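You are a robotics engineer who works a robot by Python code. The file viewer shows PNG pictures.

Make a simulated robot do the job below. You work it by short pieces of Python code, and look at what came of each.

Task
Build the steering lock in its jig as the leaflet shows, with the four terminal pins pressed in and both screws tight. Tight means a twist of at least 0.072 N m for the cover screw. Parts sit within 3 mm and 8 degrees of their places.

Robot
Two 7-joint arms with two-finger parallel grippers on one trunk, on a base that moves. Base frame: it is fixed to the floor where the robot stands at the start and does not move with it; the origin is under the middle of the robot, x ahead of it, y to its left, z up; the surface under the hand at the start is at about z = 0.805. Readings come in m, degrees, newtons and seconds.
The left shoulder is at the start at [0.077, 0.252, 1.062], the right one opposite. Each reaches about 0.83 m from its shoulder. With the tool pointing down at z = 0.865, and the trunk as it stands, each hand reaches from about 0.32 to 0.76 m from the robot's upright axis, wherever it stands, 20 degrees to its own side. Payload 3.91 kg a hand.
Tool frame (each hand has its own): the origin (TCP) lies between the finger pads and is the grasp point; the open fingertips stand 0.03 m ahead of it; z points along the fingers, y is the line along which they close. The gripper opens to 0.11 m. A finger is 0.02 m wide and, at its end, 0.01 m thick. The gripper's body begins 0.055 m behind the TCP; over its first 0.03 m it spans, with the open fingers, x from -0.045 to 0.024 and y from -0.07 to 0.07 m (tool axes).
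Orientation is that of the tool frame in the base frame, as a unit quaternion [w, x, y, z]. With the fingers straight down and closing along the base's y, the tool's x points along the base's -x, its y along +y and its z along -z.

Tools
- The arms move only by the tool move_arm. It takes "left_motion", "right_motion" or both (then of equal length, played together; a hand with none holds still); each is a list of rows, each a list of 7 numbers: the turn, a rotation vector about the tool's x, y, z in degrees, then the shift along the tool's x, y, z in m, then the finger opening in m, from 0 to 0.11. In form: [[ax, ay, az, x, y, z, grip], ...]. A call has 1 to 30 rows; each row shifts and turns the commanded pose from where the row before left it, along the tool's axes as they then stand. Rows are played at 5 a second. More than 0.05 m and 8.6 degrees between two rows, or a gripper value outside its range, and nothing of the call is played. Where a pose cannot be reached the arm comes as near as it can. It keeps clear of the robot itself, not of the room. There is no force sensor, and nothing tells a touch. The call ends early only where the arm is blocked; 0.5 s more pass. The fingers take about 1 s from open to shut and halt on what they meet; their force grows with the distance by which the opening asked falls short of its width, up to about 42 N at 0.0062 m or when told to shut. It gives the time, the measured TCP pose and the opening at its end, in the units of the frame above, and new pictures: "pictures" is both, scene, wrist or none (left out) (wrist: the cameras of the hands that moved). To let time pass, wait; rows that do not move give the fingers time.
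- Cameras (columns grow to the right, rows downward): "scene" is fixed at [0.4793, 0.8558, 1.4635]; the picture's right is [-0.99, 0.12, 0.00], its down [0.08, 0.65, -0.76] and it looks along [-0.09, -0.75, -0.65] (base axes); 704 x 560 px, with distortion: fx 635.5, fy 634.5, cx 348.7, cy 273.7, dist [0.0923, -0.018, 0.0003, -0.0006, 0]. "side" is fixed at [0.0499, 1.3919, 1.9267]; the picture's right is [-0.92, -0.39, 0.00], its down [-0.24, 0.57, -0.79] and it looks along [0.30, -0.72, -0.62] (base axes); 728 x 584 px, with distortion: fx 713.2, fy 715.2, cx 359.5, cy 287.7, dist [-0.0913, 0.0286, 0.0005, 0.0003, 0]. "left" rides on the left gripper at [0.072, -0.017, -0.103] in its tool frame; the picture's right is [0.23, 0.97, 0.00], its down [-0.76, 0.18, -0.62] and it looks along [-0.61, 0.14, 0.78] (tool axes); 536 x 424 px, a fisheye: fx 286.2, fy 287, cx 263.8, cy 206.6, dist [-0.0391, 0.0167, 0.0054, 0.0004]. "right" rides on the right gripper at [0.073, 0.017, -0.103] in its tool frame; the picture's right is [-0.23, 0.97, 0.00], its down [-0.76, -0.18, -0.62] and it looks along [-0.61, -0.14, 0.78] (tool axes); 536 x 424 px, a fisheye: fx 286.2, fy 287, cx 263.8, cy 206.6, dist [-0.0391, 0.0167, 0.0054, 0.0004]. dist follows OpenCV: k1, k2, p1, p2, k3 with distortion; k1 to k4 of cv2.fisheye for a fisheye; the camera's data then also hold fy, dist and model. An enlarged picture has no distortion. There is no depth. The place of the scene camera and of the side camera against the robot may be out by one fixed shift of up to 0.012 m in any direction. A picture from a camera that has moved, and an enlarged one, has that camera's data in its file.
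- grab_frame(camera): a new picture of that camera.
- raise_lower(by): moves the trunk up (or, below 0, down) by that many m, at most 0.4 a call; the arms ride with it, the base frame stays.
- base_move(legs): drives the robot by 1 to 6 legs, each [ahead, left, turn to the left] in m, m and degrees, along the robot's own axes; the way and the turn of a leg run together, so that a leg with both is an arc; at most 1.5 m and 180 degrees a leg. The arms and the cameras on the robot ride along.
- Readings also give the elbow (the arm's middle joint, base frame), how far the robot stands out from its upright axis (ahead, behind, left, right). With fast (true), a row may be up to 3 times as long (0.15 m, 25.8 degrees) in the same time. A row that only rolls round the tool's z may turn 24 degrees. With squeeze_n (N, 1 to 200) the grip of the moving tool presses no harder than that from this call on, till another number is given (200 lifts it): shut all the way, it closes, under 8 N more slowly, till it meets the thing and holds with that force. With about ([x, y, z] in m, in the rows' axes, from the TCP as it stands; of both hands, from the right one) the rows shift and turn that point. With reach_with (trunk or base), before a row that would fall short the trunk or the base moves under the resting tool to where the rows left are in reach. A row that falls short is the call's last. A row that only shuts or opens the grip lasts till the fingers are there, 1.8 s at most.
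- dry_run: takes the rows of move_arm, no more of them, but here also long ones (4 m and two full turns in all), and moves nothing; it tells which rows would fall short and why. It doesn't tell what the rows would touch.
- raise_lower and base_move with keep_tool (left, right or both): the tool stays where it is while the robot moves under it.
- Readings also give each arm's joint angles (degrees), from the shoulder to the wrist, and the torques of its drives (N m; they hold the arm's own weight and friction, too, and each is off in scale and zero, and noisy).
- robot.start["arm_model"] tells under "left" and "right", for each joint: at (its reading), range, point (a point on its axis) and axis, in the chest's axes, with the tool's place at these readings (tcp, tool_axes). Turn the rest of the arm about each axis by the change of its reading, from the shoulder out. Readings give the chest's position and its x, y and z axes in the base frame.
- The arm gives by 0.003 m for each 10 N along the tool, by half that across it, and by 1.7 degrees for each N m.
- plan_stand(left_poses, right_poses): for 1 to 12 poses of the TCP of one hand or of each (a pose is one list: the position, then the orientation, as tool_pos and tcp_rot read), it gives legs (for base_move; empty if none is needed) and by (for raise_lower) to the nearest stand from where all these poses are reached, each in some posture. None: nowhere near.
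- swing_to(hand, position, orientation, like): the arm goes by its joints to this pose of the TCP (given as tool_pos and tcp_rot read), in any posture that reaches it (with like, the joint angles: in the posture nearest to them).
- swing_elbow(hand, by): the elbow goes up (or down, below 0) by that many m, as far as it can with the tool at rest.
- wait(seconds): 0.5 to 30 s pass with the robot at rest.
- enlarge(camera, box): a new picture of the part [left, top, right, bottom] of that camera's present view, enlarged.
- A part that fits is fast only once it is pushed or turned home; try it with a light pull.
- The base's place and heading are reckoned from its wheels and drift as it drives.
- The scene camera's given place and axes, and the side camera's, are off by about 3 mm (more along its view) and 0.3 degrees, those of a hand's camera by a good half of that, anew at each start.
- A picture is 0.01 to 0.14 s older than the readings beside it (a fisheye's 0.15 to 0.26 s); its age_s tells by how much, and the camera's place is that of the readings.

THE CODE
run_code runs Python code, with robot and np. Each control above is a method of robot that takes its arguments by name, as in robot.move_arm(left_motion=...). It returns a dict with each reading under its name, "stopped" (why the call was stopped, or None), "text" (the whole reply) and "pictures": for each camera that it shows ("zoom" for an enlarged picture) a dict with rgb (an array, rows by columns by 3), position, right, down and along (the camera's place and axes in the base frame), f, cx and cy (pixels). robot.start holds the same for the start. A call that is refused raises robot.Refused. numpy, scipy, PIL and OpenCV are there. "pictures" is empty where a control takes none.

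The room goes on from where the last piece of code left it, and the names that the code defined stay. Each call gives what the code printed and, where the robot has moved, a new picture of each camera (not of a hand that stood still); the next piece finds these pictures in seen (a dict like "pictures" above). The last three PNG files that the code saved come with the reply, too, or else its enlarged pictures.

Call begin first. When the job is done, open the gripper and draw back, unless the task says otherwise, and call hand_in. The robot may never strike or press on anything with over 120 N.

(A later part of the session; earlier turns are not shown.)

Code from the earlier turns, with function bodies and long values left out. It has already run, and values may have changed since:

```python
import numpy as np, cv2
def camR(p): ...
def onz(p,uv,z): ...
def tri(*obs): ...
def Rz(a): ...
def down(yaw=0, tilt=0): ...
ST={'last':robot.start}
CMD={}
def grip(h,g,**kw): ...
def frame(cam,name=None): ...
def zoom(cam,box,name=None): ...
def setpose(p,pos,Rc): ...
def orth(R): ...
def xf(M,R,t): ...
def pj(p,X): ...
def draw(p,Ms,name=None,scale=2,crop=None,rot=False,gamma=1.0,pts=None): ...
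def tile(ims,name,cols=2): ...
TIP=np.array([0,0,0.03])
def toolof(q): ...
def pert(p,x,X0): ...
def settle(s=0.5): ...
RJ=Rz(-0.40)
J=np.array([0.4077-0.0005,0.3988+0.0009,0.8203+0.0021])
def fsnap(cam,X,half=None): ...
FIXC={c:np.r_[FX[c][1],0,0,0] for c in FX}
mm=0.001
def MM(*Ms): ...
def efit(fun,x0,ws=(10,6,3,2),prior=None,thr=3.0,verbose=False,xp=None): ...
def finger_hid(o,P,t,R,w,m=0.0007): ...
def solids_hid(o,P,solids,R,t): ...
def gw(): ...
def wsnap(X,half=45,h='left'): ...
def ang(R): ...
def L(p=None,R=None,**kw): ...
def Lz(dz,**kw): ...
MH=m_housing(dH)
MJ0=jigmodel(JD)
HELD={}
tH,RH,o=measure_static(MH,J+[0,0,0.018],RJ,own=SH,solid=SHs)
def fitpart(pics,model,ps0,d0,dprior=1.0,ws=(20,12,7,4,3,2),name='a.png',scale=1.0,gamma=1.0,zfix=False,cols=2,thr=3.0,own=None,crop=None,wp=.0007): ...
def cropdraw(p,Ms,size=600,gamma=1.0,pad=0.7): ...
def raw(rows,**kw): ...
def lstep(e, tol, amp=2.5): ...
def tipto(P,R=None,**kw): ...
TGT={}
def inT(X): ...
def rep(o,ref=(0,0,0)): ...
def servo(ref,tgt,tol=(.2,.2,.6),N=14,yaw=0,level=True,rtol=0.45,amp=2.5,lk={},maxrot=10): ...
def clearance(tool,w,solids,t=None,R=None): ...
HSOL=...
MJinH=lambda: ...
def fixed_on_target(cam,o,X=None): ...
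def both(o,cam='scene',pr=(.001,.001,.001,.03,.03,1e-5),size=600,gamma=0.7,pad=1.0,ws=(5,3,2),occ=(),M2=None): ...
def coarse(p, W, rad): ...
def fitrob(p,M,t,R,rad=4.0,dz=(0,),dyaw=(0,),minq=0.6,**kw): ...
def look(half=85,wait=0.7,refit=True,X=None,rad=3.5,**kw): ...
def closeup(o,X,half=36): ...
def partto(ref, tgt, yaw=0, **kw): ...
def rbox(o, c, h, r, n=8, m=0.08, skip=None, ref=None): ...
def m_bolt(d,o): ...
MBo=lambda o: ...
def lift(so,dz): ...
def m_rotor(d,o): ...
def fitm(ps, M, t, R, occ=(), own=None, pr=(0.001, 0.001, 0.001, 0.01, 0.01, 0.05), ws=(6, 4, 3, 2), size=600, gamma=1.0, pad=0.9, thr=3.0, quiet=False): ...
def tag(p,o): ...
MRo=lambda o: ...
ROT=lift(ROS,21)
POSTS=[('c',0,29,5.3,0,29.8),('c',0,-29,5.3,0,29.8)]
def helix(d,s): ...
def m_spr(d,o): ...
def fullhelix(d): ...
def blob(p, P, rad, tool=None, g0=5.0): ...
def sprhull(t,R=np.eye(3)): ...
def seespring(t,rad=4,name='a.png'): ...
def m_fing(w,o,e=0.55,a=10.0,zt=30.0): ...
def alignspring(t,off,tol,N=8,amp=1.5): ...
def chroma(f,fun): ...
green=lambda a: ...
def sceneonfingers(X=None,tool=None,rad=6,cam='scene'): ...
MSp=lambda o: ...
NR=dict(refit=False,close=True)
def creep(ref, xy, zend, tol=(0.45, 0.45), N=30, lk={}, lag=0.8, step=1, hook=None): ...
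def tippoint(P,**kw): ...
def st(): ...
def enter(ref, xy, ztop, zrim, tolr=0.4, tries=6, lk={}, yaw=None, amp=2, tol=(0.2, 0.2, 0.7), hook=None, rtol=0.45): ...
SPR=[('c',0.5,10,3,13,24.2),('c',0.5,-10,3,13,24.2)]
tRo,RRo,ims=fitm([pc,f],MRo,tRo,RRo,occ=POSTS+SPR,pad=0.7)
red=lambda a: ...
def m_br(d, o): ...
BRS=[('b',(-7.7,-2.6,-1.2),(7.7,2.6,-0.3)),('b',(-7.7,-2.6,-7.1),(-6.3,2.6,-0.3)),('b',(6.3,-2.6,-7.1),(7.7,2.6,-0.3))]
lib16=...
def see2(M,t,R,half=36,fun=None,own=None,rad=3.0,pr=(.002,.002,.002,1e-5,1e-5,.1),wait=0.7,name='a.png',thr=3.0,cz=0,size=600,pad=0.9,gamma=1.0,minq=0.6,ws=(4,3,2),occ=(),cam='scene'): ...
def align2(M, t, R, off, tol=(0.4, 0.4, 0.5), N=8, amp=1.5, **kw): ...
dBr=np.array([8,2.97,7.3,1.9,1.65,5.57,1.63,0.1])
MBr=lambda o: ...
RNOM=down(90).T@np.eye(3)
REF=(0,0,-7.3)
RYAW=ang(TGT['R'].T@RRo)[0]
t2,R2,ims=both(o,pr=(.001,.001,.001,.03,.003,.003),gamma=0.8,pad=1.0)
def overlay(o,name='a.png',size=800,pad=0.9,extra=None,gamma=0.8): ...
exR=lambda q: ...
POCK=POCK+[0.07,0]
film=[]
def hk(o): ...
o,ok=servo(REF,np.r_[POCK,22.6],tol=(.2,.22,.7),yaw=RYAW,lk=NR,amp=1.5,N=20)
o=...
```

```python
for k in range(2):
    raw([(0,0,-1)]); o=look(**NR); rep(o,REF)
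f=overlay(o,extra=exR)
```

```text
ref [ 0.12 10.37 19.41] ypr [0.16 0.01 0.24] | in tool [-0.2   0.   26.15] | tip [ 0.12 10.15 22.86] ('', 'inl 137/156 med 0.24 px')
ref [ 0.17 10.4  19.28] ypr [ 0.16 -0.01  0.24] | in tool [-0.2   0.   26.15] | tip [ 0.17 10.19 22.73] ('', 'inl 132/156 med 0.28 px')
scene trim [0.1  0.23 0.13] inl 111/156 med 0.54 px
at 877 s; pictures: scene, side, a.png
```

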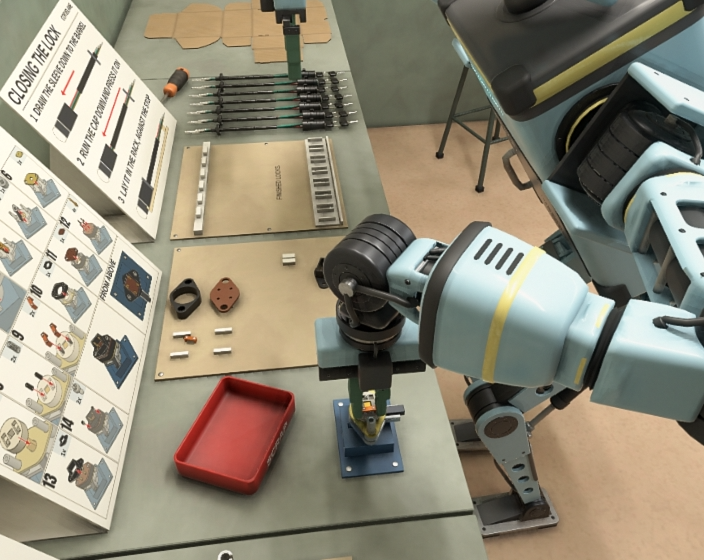

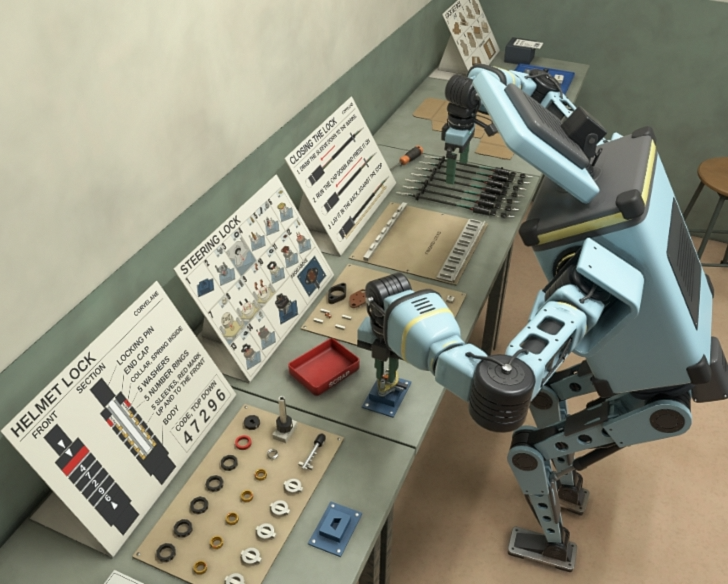

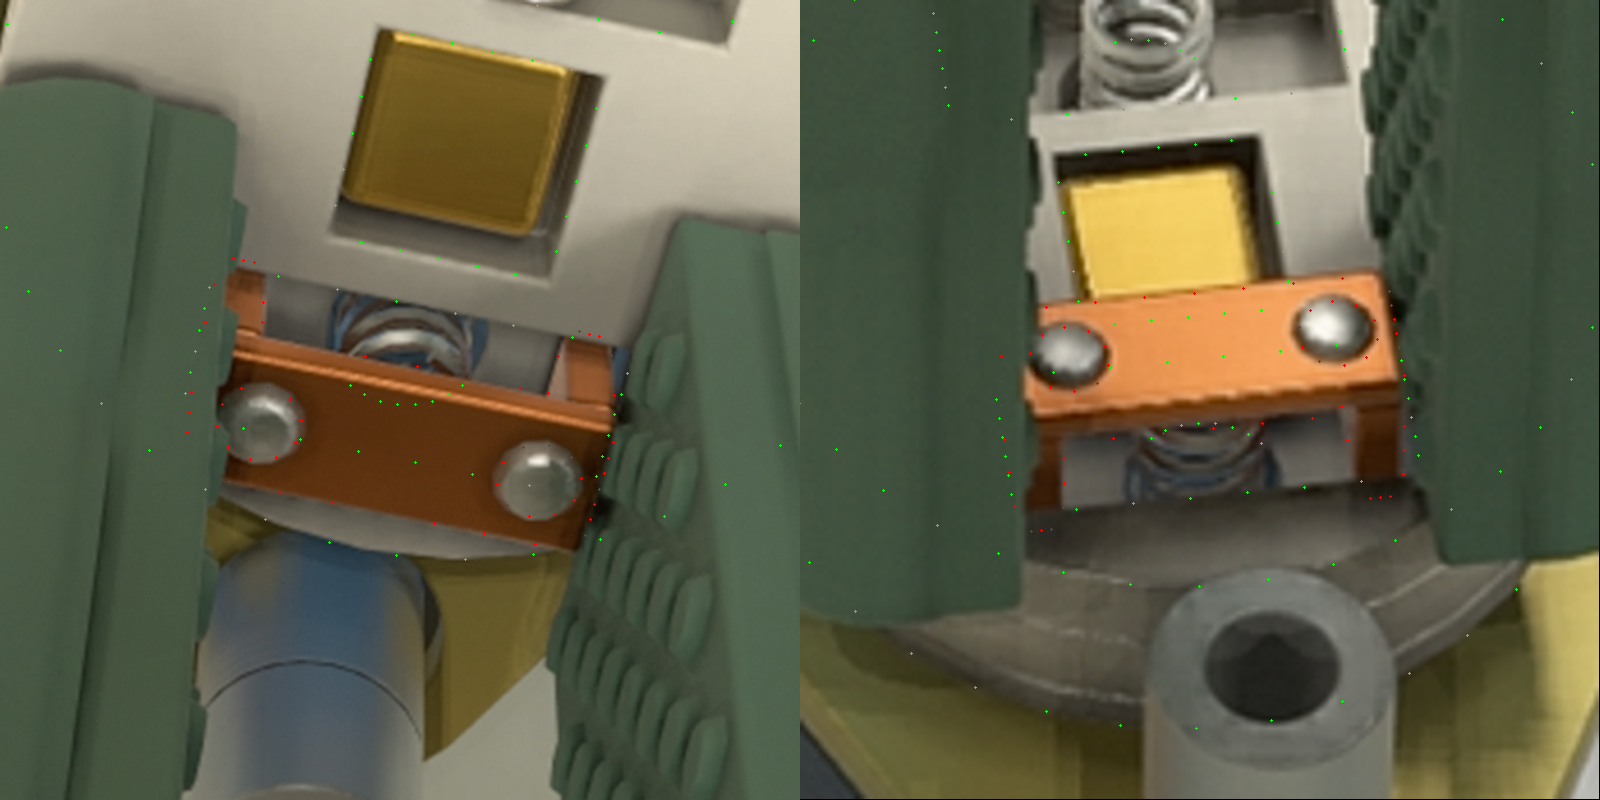

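```python
print(ST['last']['left_joint torques'])
raw([(0,0,-1)]); o=look(**NR); rep(o,REF); print(ST['last']['left_joint torques'])
f=overlay(o,extra=exR)
```

```text
[9.62, -5.71, 7.94, -1.0, 0.07, 0.03, -0.15]
ref [-0.53 10.34 18.29] ypr [0.16 0.01 0.23] | in tool [-0.2   0.   26.15] | tip [-0.52 10.13 21.74] ('', 'inl 129/153 med 0.28 px')
[9.45, -5.78, 7.81, -1.05, 0.04, 0.12, -0.15]
scene trim [0.07 0.15 0.02] inl 109/154 med 0.51 px
at 878 s; pictures: scene, side, a.png
```

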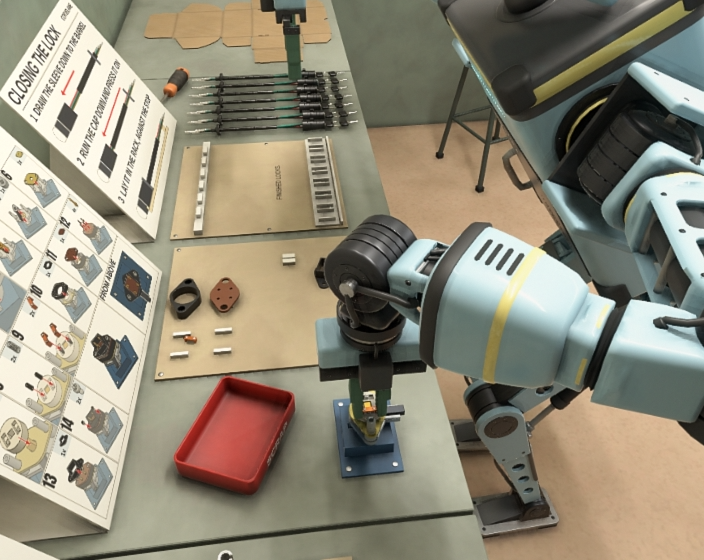

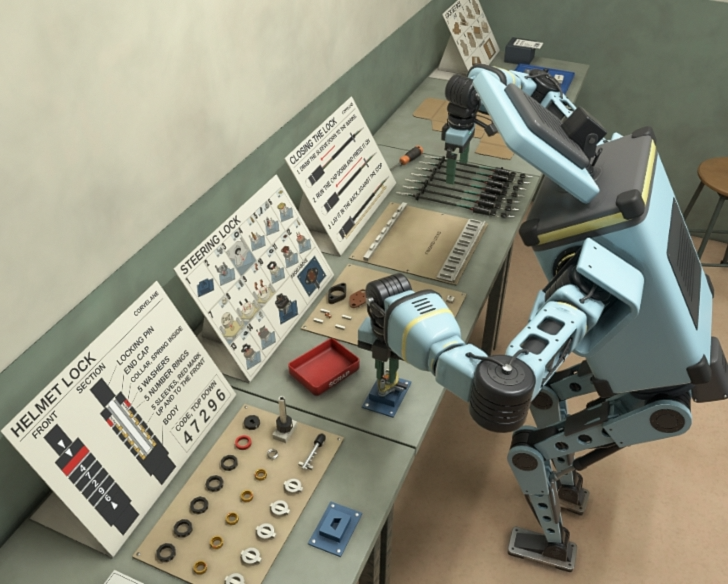

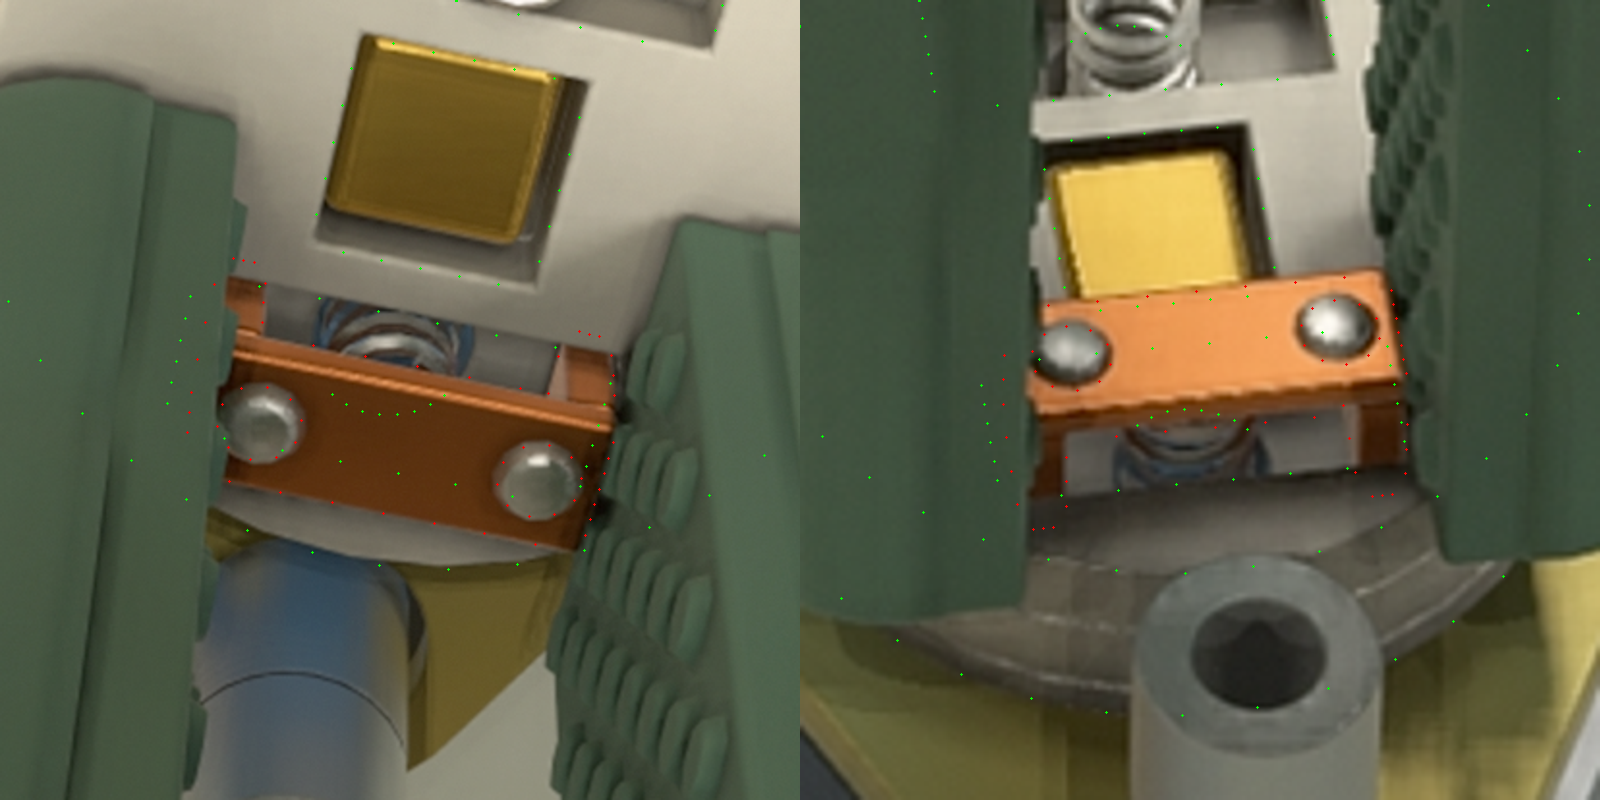

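```python
tb,Rb=o['part']
grip('left',0.022,squeeze_n=200); settle(0.5); HELD.clear()
raw([(0,0,3)]*3); Lz(0.014,quiet=True); tippoint([0.5,0,46],quiet=True,g=0.04); grip('left',0.04)
lib18='''
def retarget(o,Mh=None):
    # the housing lies flat in the jig: only x, y and yaw may change
    global tH,RH
    p=o['pt']; occ=[(HELD['solid'],*o['part'])] if HELD else []; Mh=TGT.get('MH',MH) if Mh is None else Mh
    tH=np.r_[tH[:2],J[2]+0.0171]; RH=RJ@Rz(ang(RJ.T@RH)[0])
    Wj=xf(MJ0,RJ,J); Wh=xf(Mh,RH,tH); c=p['position']; tl=toolof(p)
    def hid(W,so):
        h=finger_hid(c,W[:,:3],*tl,p['w'])|solids_hid(c,W[:,:3],so,RH,tH)
        for s,t,R in occ: h|=solids_hid(c,W[:,:3],s,R,t)
        return h
    Wj=Wj[~hid(Wj,TGT['own'])]; Mv=Mh[~hid(Wh,TGT['hown'])]
    fun=lambda x:[(pert(p,x[:6],J),np.vstack([Wj,xf(Mv,Rz(np.degrees(x[8]))@RH,tH+[x[6],x[7],0])]))]
    x,info=efit(fun,np.zeros(9),ws=(6,4,3,2),prior=[.001]*3+[.003,.003,.01,.001,.001,.02])
    tH=tH+[x[6],x[7],0]; RH=Rz(np.degrees(x[8]))@RH
    print('housing in jig',(RJ.T@(tH-J)*1000).round(2),ang(RJ.T@RH),info)
    TGT.update(t=tH,R=RH,M=np.vstack([Mh,MJinH()]))
'''
exec(lib18); open('lib18.py','w').write(lib18)
o=look(); retarget(o); o=look(wait=0); rep(o)
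pc=tag(closeup(o,tRo,52),o); f,Wt=fixed_on_target('scene',o); tag(f,o)
BRO=[('b',(-8.6,6.6,17),(8.6,13.8,26.5)),('b',(-8.6,-13.8,17),(8.6,-6.6,26.5))]
tRo,RRo,ims=fitm([pc,f],MRo,tRo,RRo,occ=POSTS+SPR+BRO[:1],pad=0.7)
tb,Rb,im2=fitm([chroma(pc,red),chroma(f,red)],MBr,tb,Rb,own=BRS,occ=[('c',0,0,18,11,21)]+POSTS,pr=(.001,.001,.001,.1,.1,.05),ws=(5,4,3,2),thr=4)
tile(ims+im2,'a.png')
```

```text
left t 878.4 pos [0.407  0.4094 0.8893] yaw/tilt/roll [89.68  0.32  0.  ] grip 0.0219 meas-cmd mm [ 0.7 -0.3 -1.8] rot [ 0.05  0.09 -0.18]
left t 881.5 pos [0.4083 0.3978 0.9133] yaw/tilt/roll [89.68  0.32  0.  ] grip 0.0397 meas-cmd mm [ 1.1 -1.7 -2. ] rot [ 0.05  0.09 -0.18]
housing in jig [-0.41  0.08 17.1 ] [-0.08  0.    0.  ] inl 159/174 med 0.25 px
tip [ 1.03 -0.53 44.72] ('', 'inl 157/174 med 0.24 px')
scene trim [-0.08 -0.36 -0.72] inl 157/204 med 0.36 px
fitm at [-0.06  0.23 21.15] ypr [ 0.59 -0.47 -0.06] inl 170/180 med 0.22 px [92, 88]
fitm at [-0.38 10.12 24.67] ypr [ 0.95 -0.14  2.98] inl 67/90 med 0.42 px [45, 45]
at 882 s; pictures: scene, left, side, a.png
```

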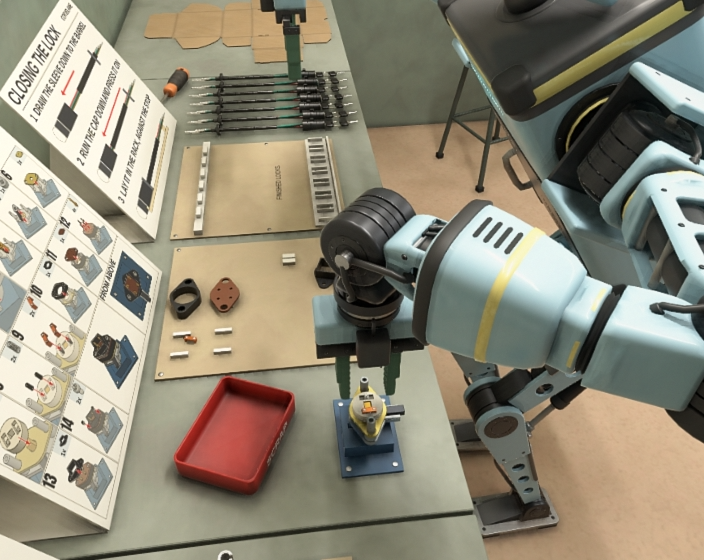

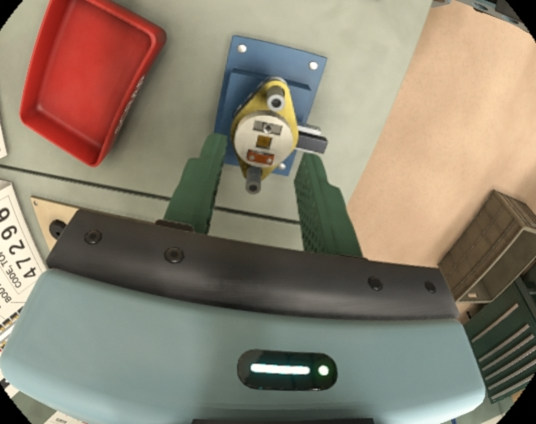

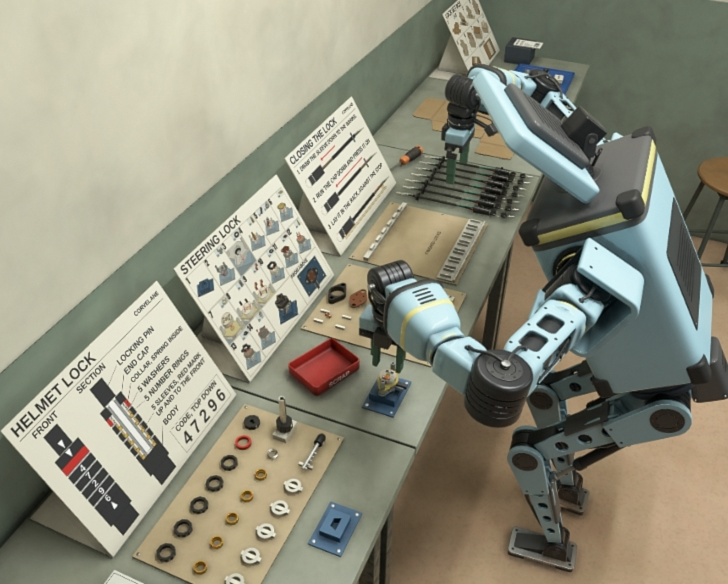

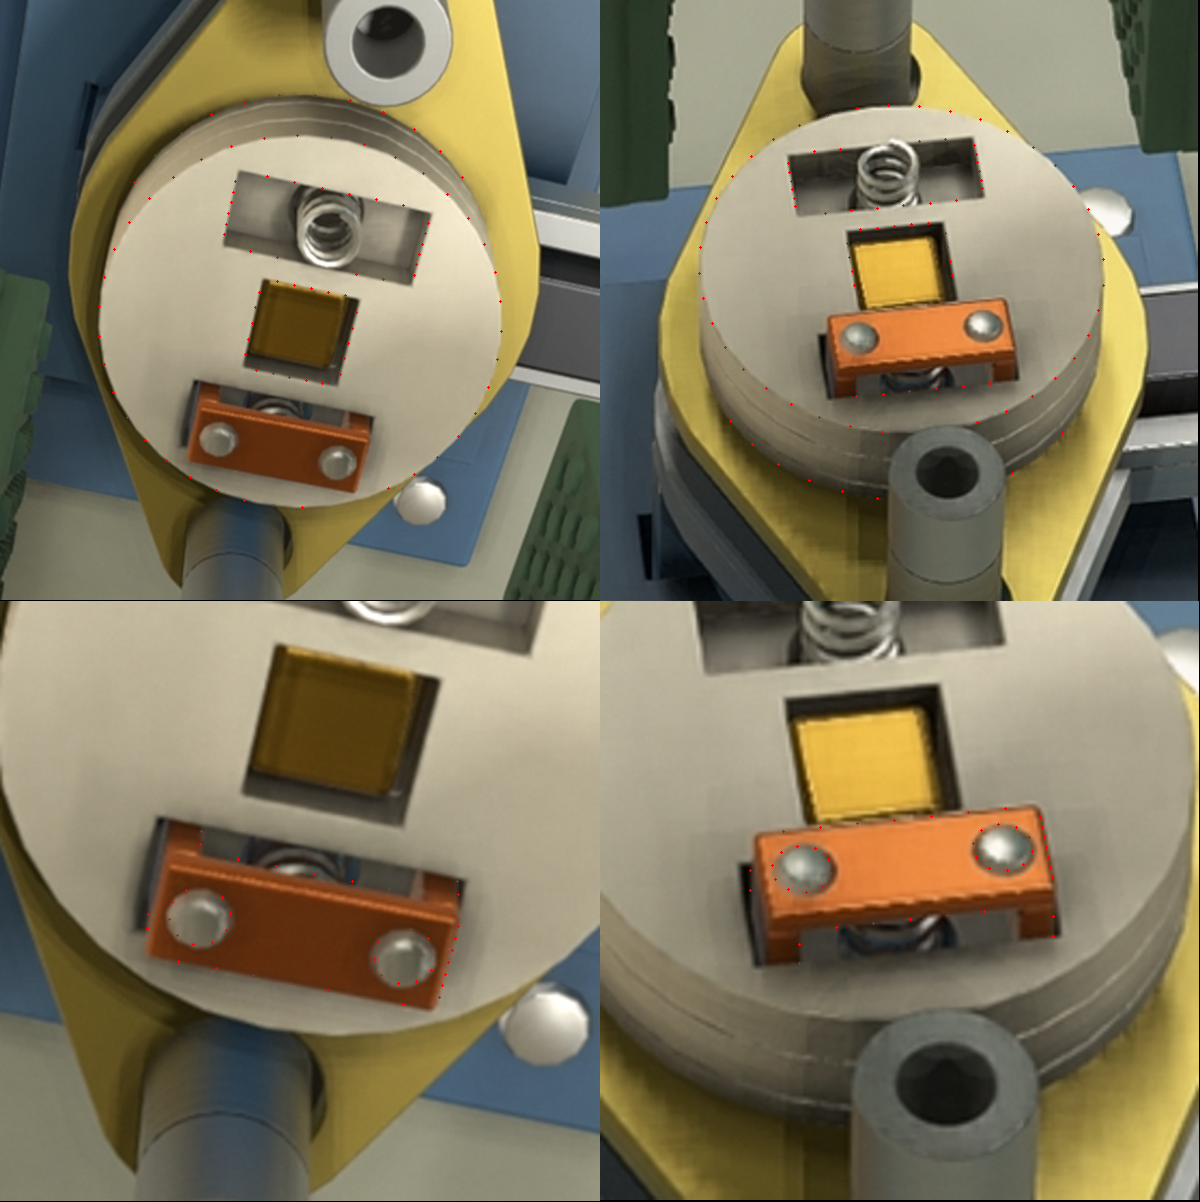

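```python
fs=zoom('side',(160,160,360,400)); fc=frame('scene'); fsd=frame('side')
draw(fs,[],'a.png',1.5)
def fixfull(p,cam):
    q=dict(p); q['cam']=cam; q['raw']=(np.array(p['position']),orth(camR(p))); b=setpose(q,*q['raw']); return pert(b,FIXC[cam],J)
fc=fixfull(fc,'scene'); fsd=fixfull(fsd,'side')
for n,a,b in(('bottom far',(162,271),(334,279)),('bottom near',(108,530),(252,380))):
    print(n,tri((fc,a),(fsd,b)))
print('top far on plane y', [ (z,onz(fsd,(277,177),z)) for z in(0.95,1.0,1.05)])
print('top near', [ (z,onz(fsd,(175,267),z)) for z in(0.95,1.0,1.05)])
```

```text
bottom far (array([0.6862, 0.056 , 0.7937]), array([6.0014, 6.0014]))
bottom near (array([0.6921, 0.4832, 0.8095]), array([3.272, 3.272]))
top far on plane y [(0.95, array([ 0.9313, -0.1093,  0.95  ])), (1.0, array([ 0.886 , -0.0318,  1.    ])), (1.05, array([0.8407, 0.0457, 1.05  ]))]
top near [(0.95, array([0.9523, 0.3502, 0.95  ])), (1.0, array([0.9059, 0.404 , 1.    ])), (1.05, array([0.8595, 0.4579, 1.05  ]))]
at 882 s; pictures: a.png
```

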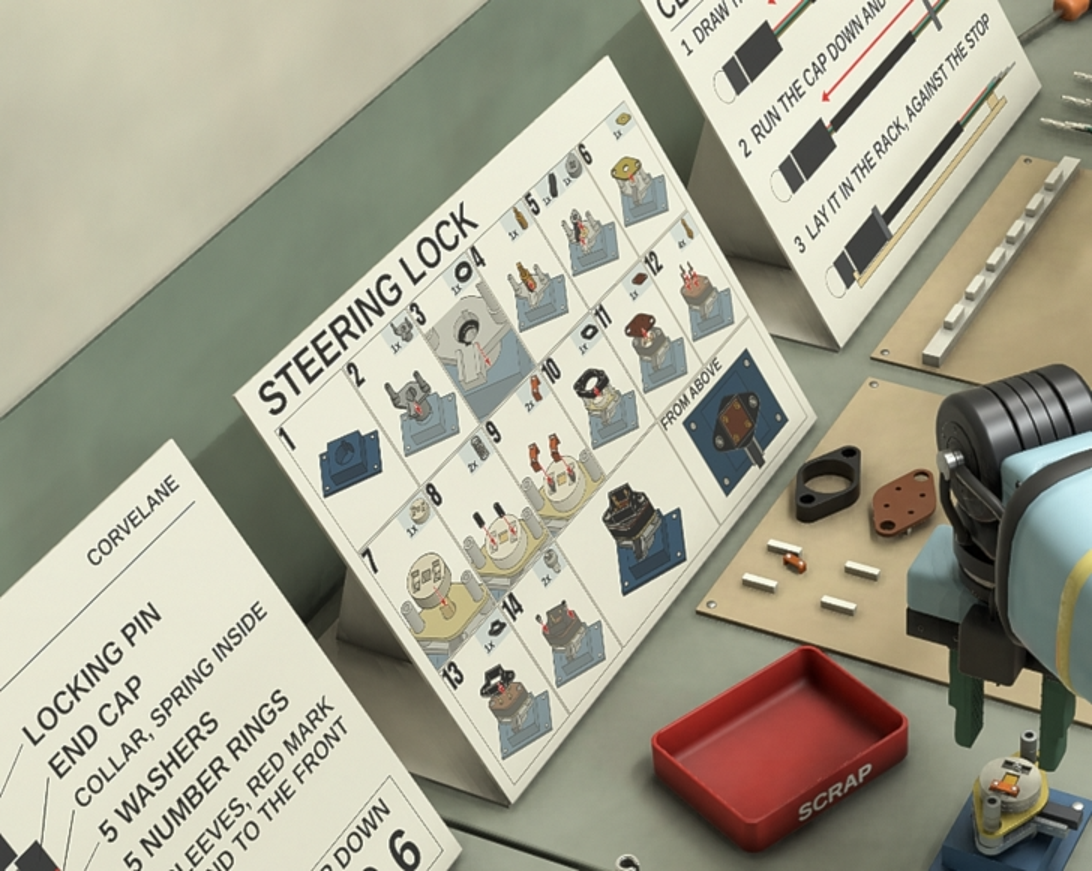

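```python
L([0.407,0.400,0.935],down(89.5),quiet=True,g=0.012)
X=np.array([0.6267,0.2200,0.8135])
L([0.50,0.30,0.94],down(30),quiet=True); L([X[0]-0.008,X[1]+0.002,0.935],down(-18)); tipto(X+[-0.010,0.003,0.022],step=0.02); grip('left',0.012); print(ST['last']['left_joint angles'])
settle(0.7); p=wsnap(X,60); f=fsnap('scene',X+[0,0,0.005])
W=xf(MBr(Rz(-18).T@(p['position']-X)*1000),Rz(-18),X)
tile([draw(p,[W],scale=1.6),draw(f,[W],scale=1.3)],'a.png')
```

```text
left t 886.8 pos [0.6179 0.2208 0.9335] yaw/tilt/roll [-18.06  -0.26   0.19] grip 0.0117 meas-cmd mm [-0.8 -1.2 -1.5] rot [ 0.26  0.19 -0.06]
left t 887.9 pos [0.6174 0.2244 0.8641] yaw/tilt/roll [-17.83  -0.13   0.1 ] grip 0.0117 meas-cmd mm [ 0.7  1.4 -1.4] rot [0.13 0.1  0.17]
left t 888.2 pos [0.6173 0.2242 0.8642] yaw/tilt/roll [-17.83  -0.13   0.1 ] grip 0.0117 meas-cmd mm [ 0.6  1.2 -1.3] rot [0.13 0.1  0.17]
[130.0, 32.8, -102.9, 76.5, 98.2, -83.1, 24.6]
at 889 s; pictures: scene, left, side, a.png
```

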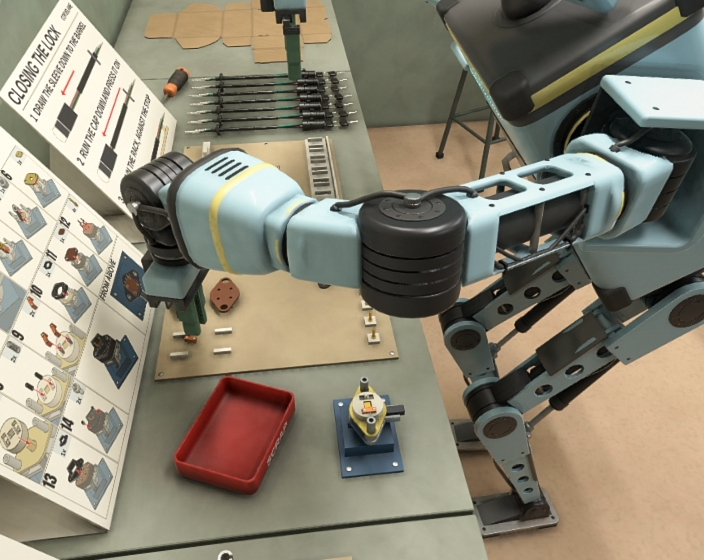

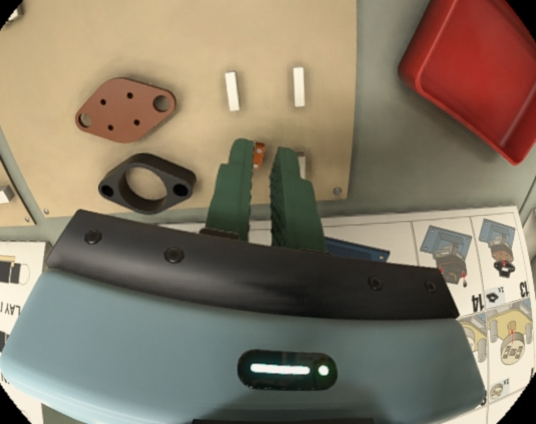

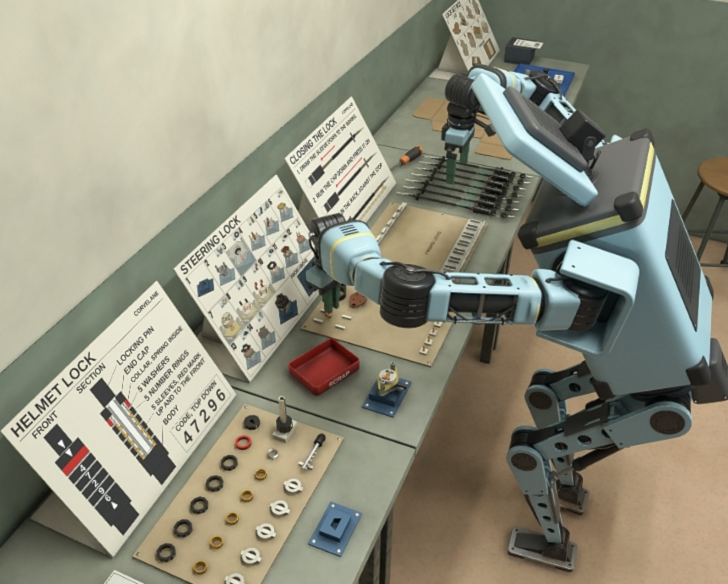

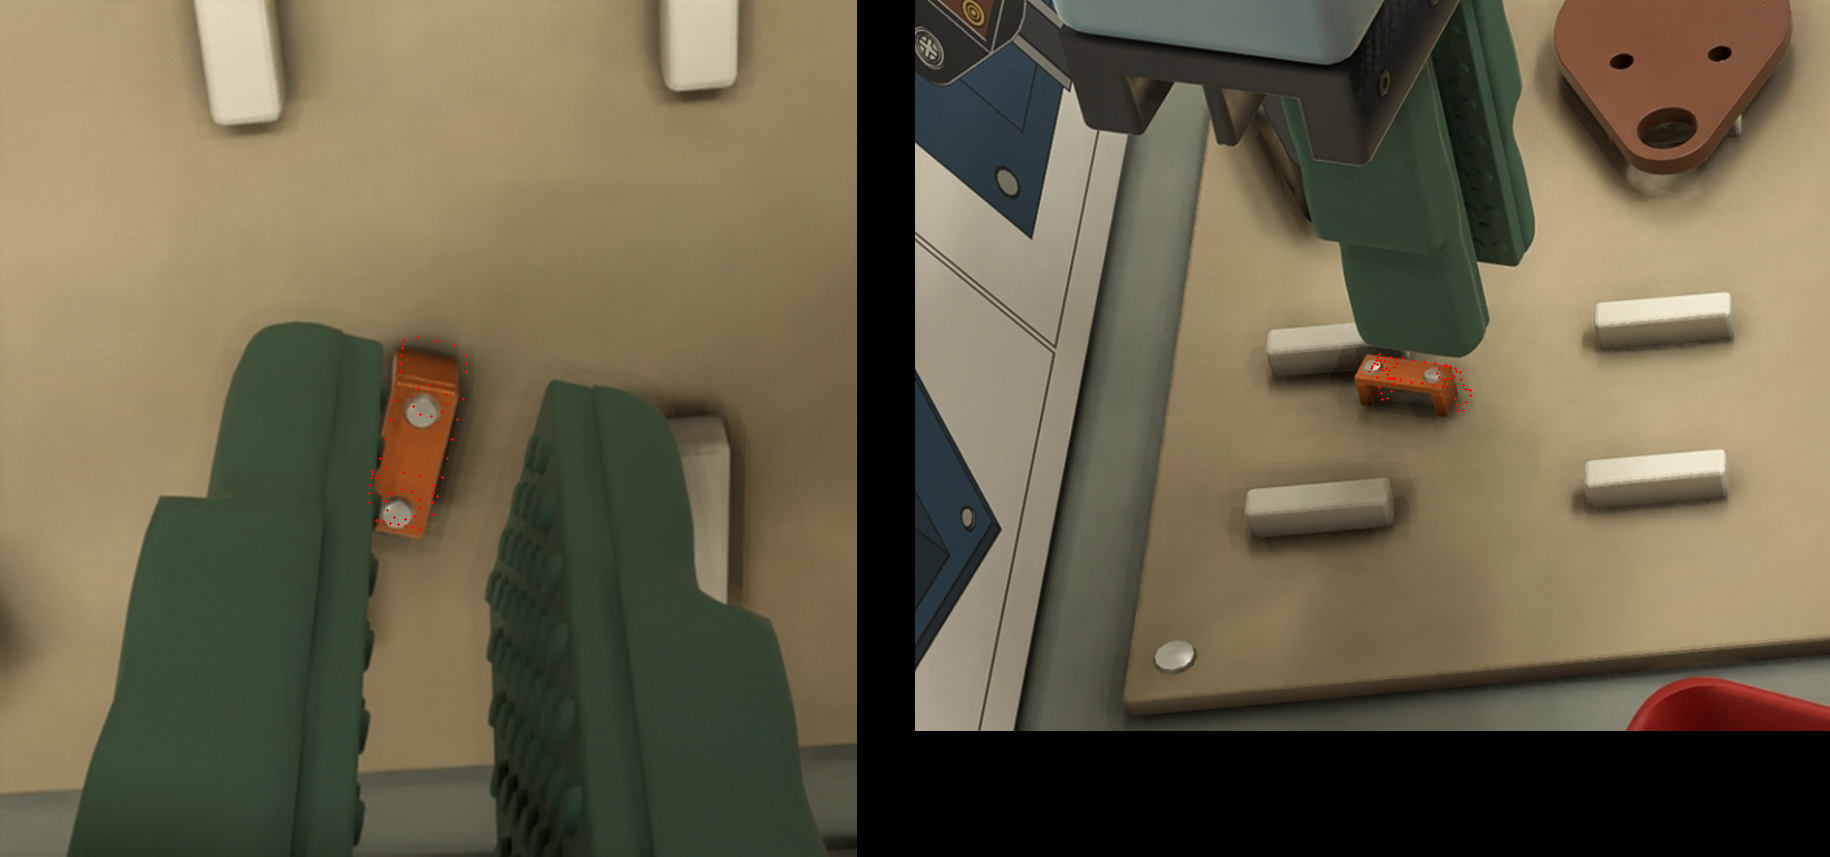

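```python
tipto(X+[-0.025,0.003,0.030],g=0.06,quiet=True); grip('left',0.06); settle(0.7)
p=wsnap(X+[0.004,0,0],62); f=fsnap('scene',X+[0,0,0.0])
X2=np.array([0.6285,0.2195,0.8135]); R_=Rz(-18); obs=[]
pr_,fr_=chroma(p,red),chroma(f,red)
for q in(pr_,fr_):
    Mv=MBr(R_.T@(q['position']-X2)*1000); Mv=Mv[~solids_hid(R_.T@(q['position']-X2),Mv[:,:3],BRS,np.eye(3),np.zeros(3))]
    d,s=coarse(q,xf(Mv,R_,X2),30); obs.append((q,pj(q,X2[None])[0]+d))
X2,res=tri(*obs); print(X2,res)
pB2,_,qs=fitpart([pr_,fr_],m_br,[*X2,-18],dBr,dprior=1e-3,ws=(5,4,4,3,2),name='b.png',crop=500,own=BRS,thr=4)
p2=setpose(p,qs[0]['position'],camR(qs[0])); f2=setpose(f,qs[1]['position'],camR(qs[1]))
def m_bar(d,o): return MM(rbox(o,(0,0,-d[2]/2),(d[0],d[1],d[2]/2),0.6,8,.12,ref=(11,2,2)))
Xb=np.array([0.641,0.2095,pB2[2]-0.0013])
tile([draw(q,[xf(m_bar([12,3,6],(q['position']-Xb)*1000),np.eye(3),Xb)],scale=s) for q,s in((p2,1.6),(f2,1.3))],'a.png')
```

```text
left t 890.2 pos [0.6022 0.2242 0.874 ] yaw/tilt/roll [-17.83  -0.26   0.19] grip 0.0596 meas-cmd mm [0.5 1.2 0.5] rot [0.26 0.19 0.17]
[0.6295 0.218  0.811 ] [0.6506 0.6506]
inl 77/118 med 0.37 px pose [629.12 218.18 810.7 ] -17.49 dims [8.   2.97 7.3  1.9  1.65 5.57 1.63 0.1 ]
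 cam shifts [[0.1, -0.06, 0.07, 0.03], [-0.79, 0.5, -0.53, -0.04]]
at 891 s; pictures: scene, left, side, b.png, a.png
```

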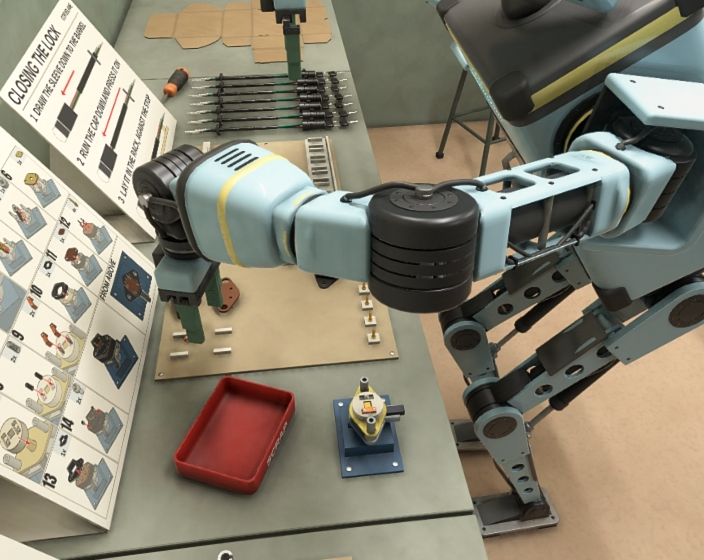

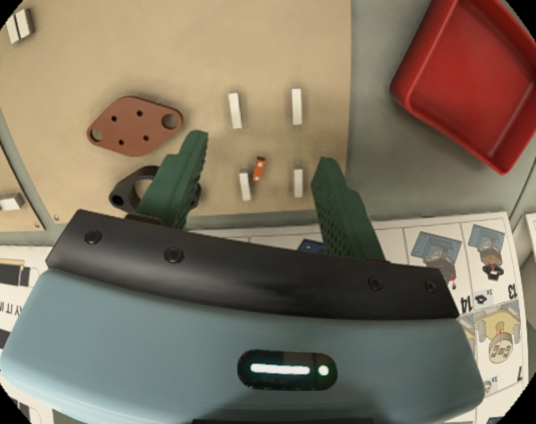

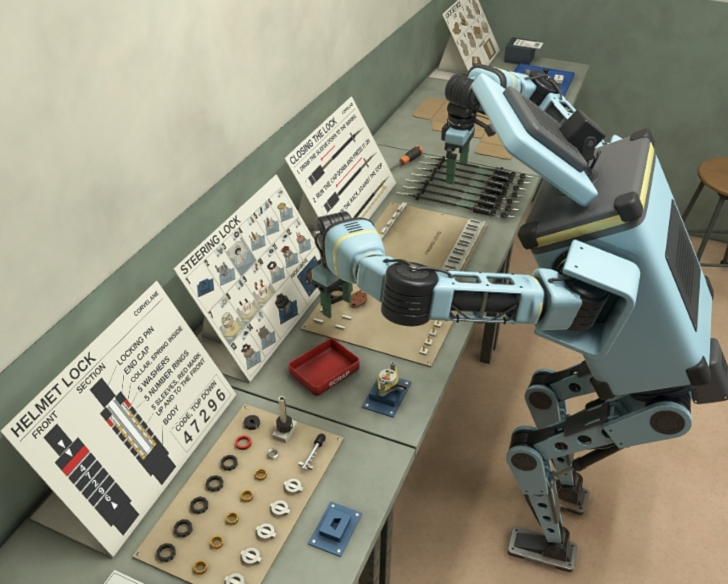

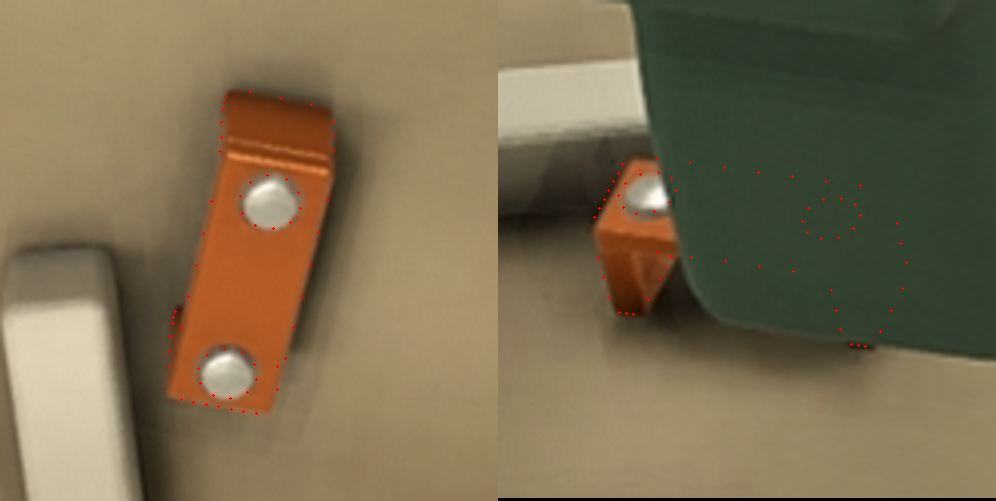

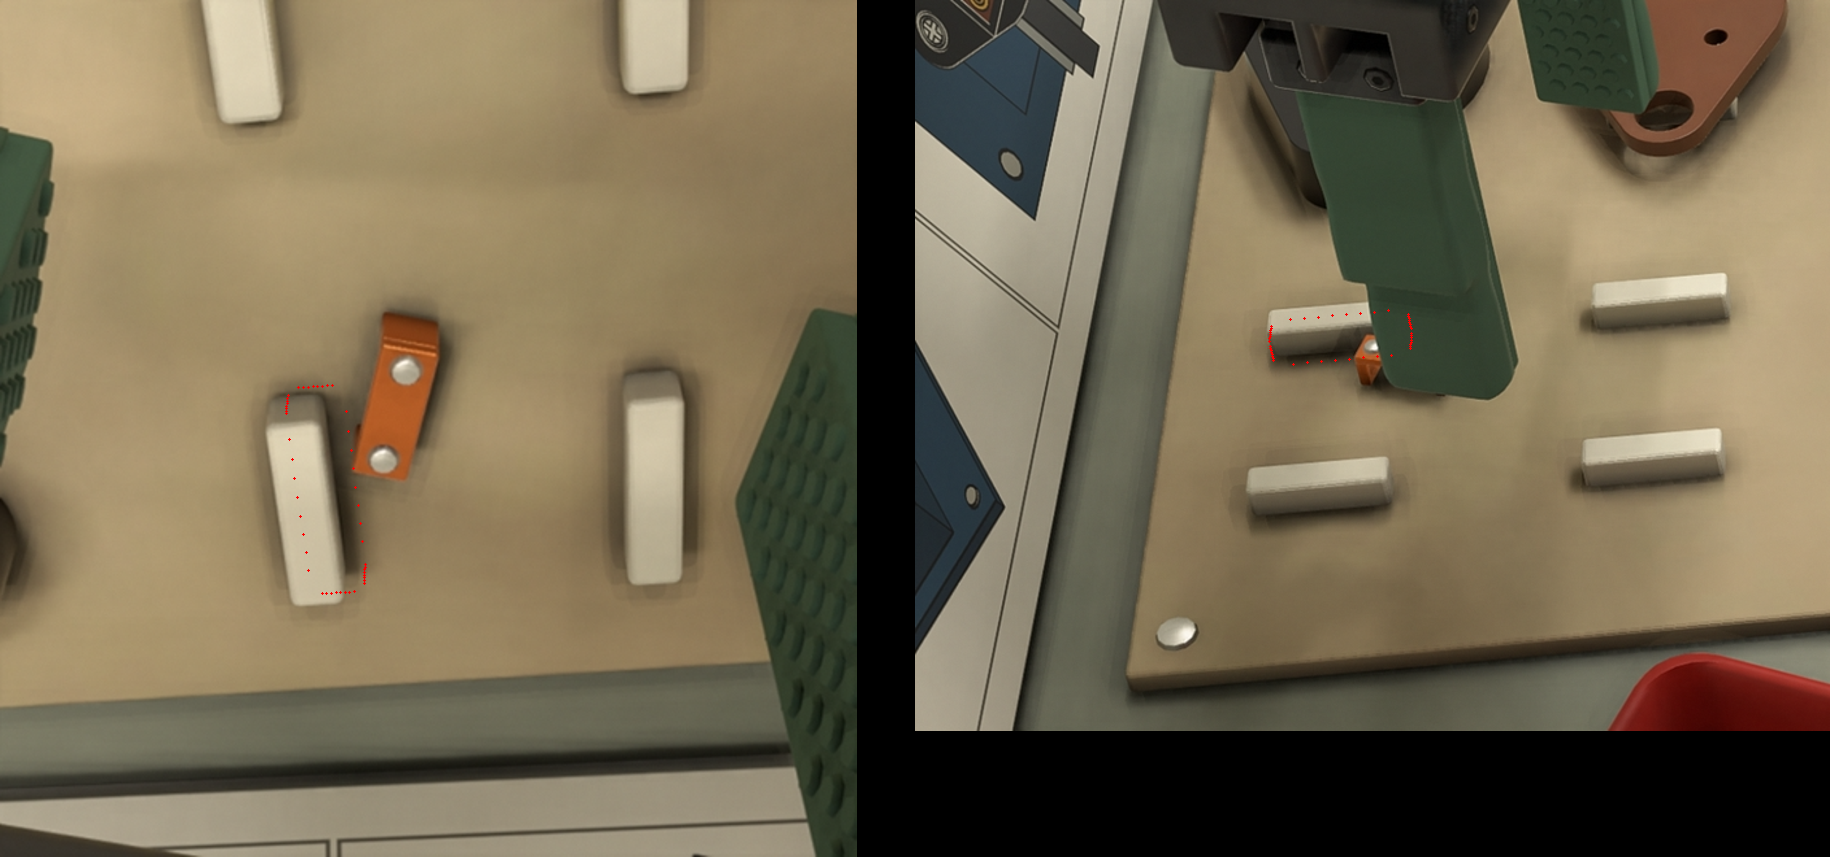

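```python
lib16+='''
def see1(M,t,R,half=36,wait=0.7,fun=None,cz=0,name='a.png',**kw):
    if wait: settle(wait)
    p=wsnap(np.array(t)+[0,0,cz*mm],half)
    if fun: p=chroma(p,fun)
    t2,R2,Wm,info=fitrob(p,M,t,R,**kw); c,Rc=CMD['left']
    print('part',t2,'ypr',ang(R2),'tip in part',(R2.T@(c+Rc@TIP-t2)*1000).round(2),info)
    if name: cropdraw(p,[Wm],700,pad=1.2).save(name)
    return t2,R2,p
def align1(M,t,R,off,tol=(.4,.4,.5),N=8,amp=1.5,**kw):
    for i in range(N):
        t,R,p=see1(M,t,R,**kw); c,Rc=CMD['left']; ep=R.T@(c+Rc@TIP-t)*1000-np.array(off,float)
        if (abs(ep)<=np.array(tol)).all() or i==N-1: break
        lstep(R@(ep*(abs(ep)>np.array(tol)*0.6)),0.25,amp)
    return t,R,p
'''
exec(lib16); open('lib16.py','w').write(lib16)
K1=dict(fun=red,own=BRS,cz=-3,thr=4.0,pr=(.003,.003,.003,1e-5,1e-5,.05),ws=(5,4,3,2))
tB2,RB2,p=see1(MBr,pB2[:3],Rz(pB2[3]),**K1)
tipto(tB2+RB2@np.array([-10,0,14])*mm,down(-17.5),step=0.006,g=0.02,quiet=True); grip('left',0.02)
tB2,RB2,p=see1(MBr,tB2,RB2,**K1)
tipto(tB2+RB2@np.array([-10,0,5])*mm,step=0.004,g=0.012,quiet=True); grip('left',0.012)
tB2,RB2,p=align1(MBr,tB2,RB2,[-10,0,4],tol=(.8,.6,.8),**K1)
f=fsnap('scene',tB2); draw(f,[],'b.png',1.4,gamma=0.7)
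```

```text
part [0.6294 0.2182 0.8101] ypr [-17.58  -0.    -0.  ] tip in part [-27.81  -3.78  33.44] inl 43/58 med 0.45 px
left t 893.3 pos [0.62   0.2203 0.8534] yaw/tilt/roll [-17.38   0.19   0.26] grip 0.0199 meas-cmd mm [ 0.2 -0.9 -0.7] rot [ 0.19 -0.26  0.12]
part [0.6293 0.2201 0.8108] ypr [-17.59  -0.    -0.  ] tip in part [-9.39 -1.76 13.24] inl 36/58 med 0.65 px
left t 895.2 pos [0.6198 0.2233 0.8437] yaw/tilt/roll [-17.38   0.19   0.26] grip 0.0116 meas-cmd mm [ 0.   0.2 -2.1] rot [ 0.19 -0.26  0.12]
part [0.6293 0.2197 0.8111] ypr [-17.62  -0.    -0.  ] tip in part [-10.07   0.36   4.74] inl 20/29 med 0.50 px
at 896 s; pictures: scene, left, side, a.png, b.png
```

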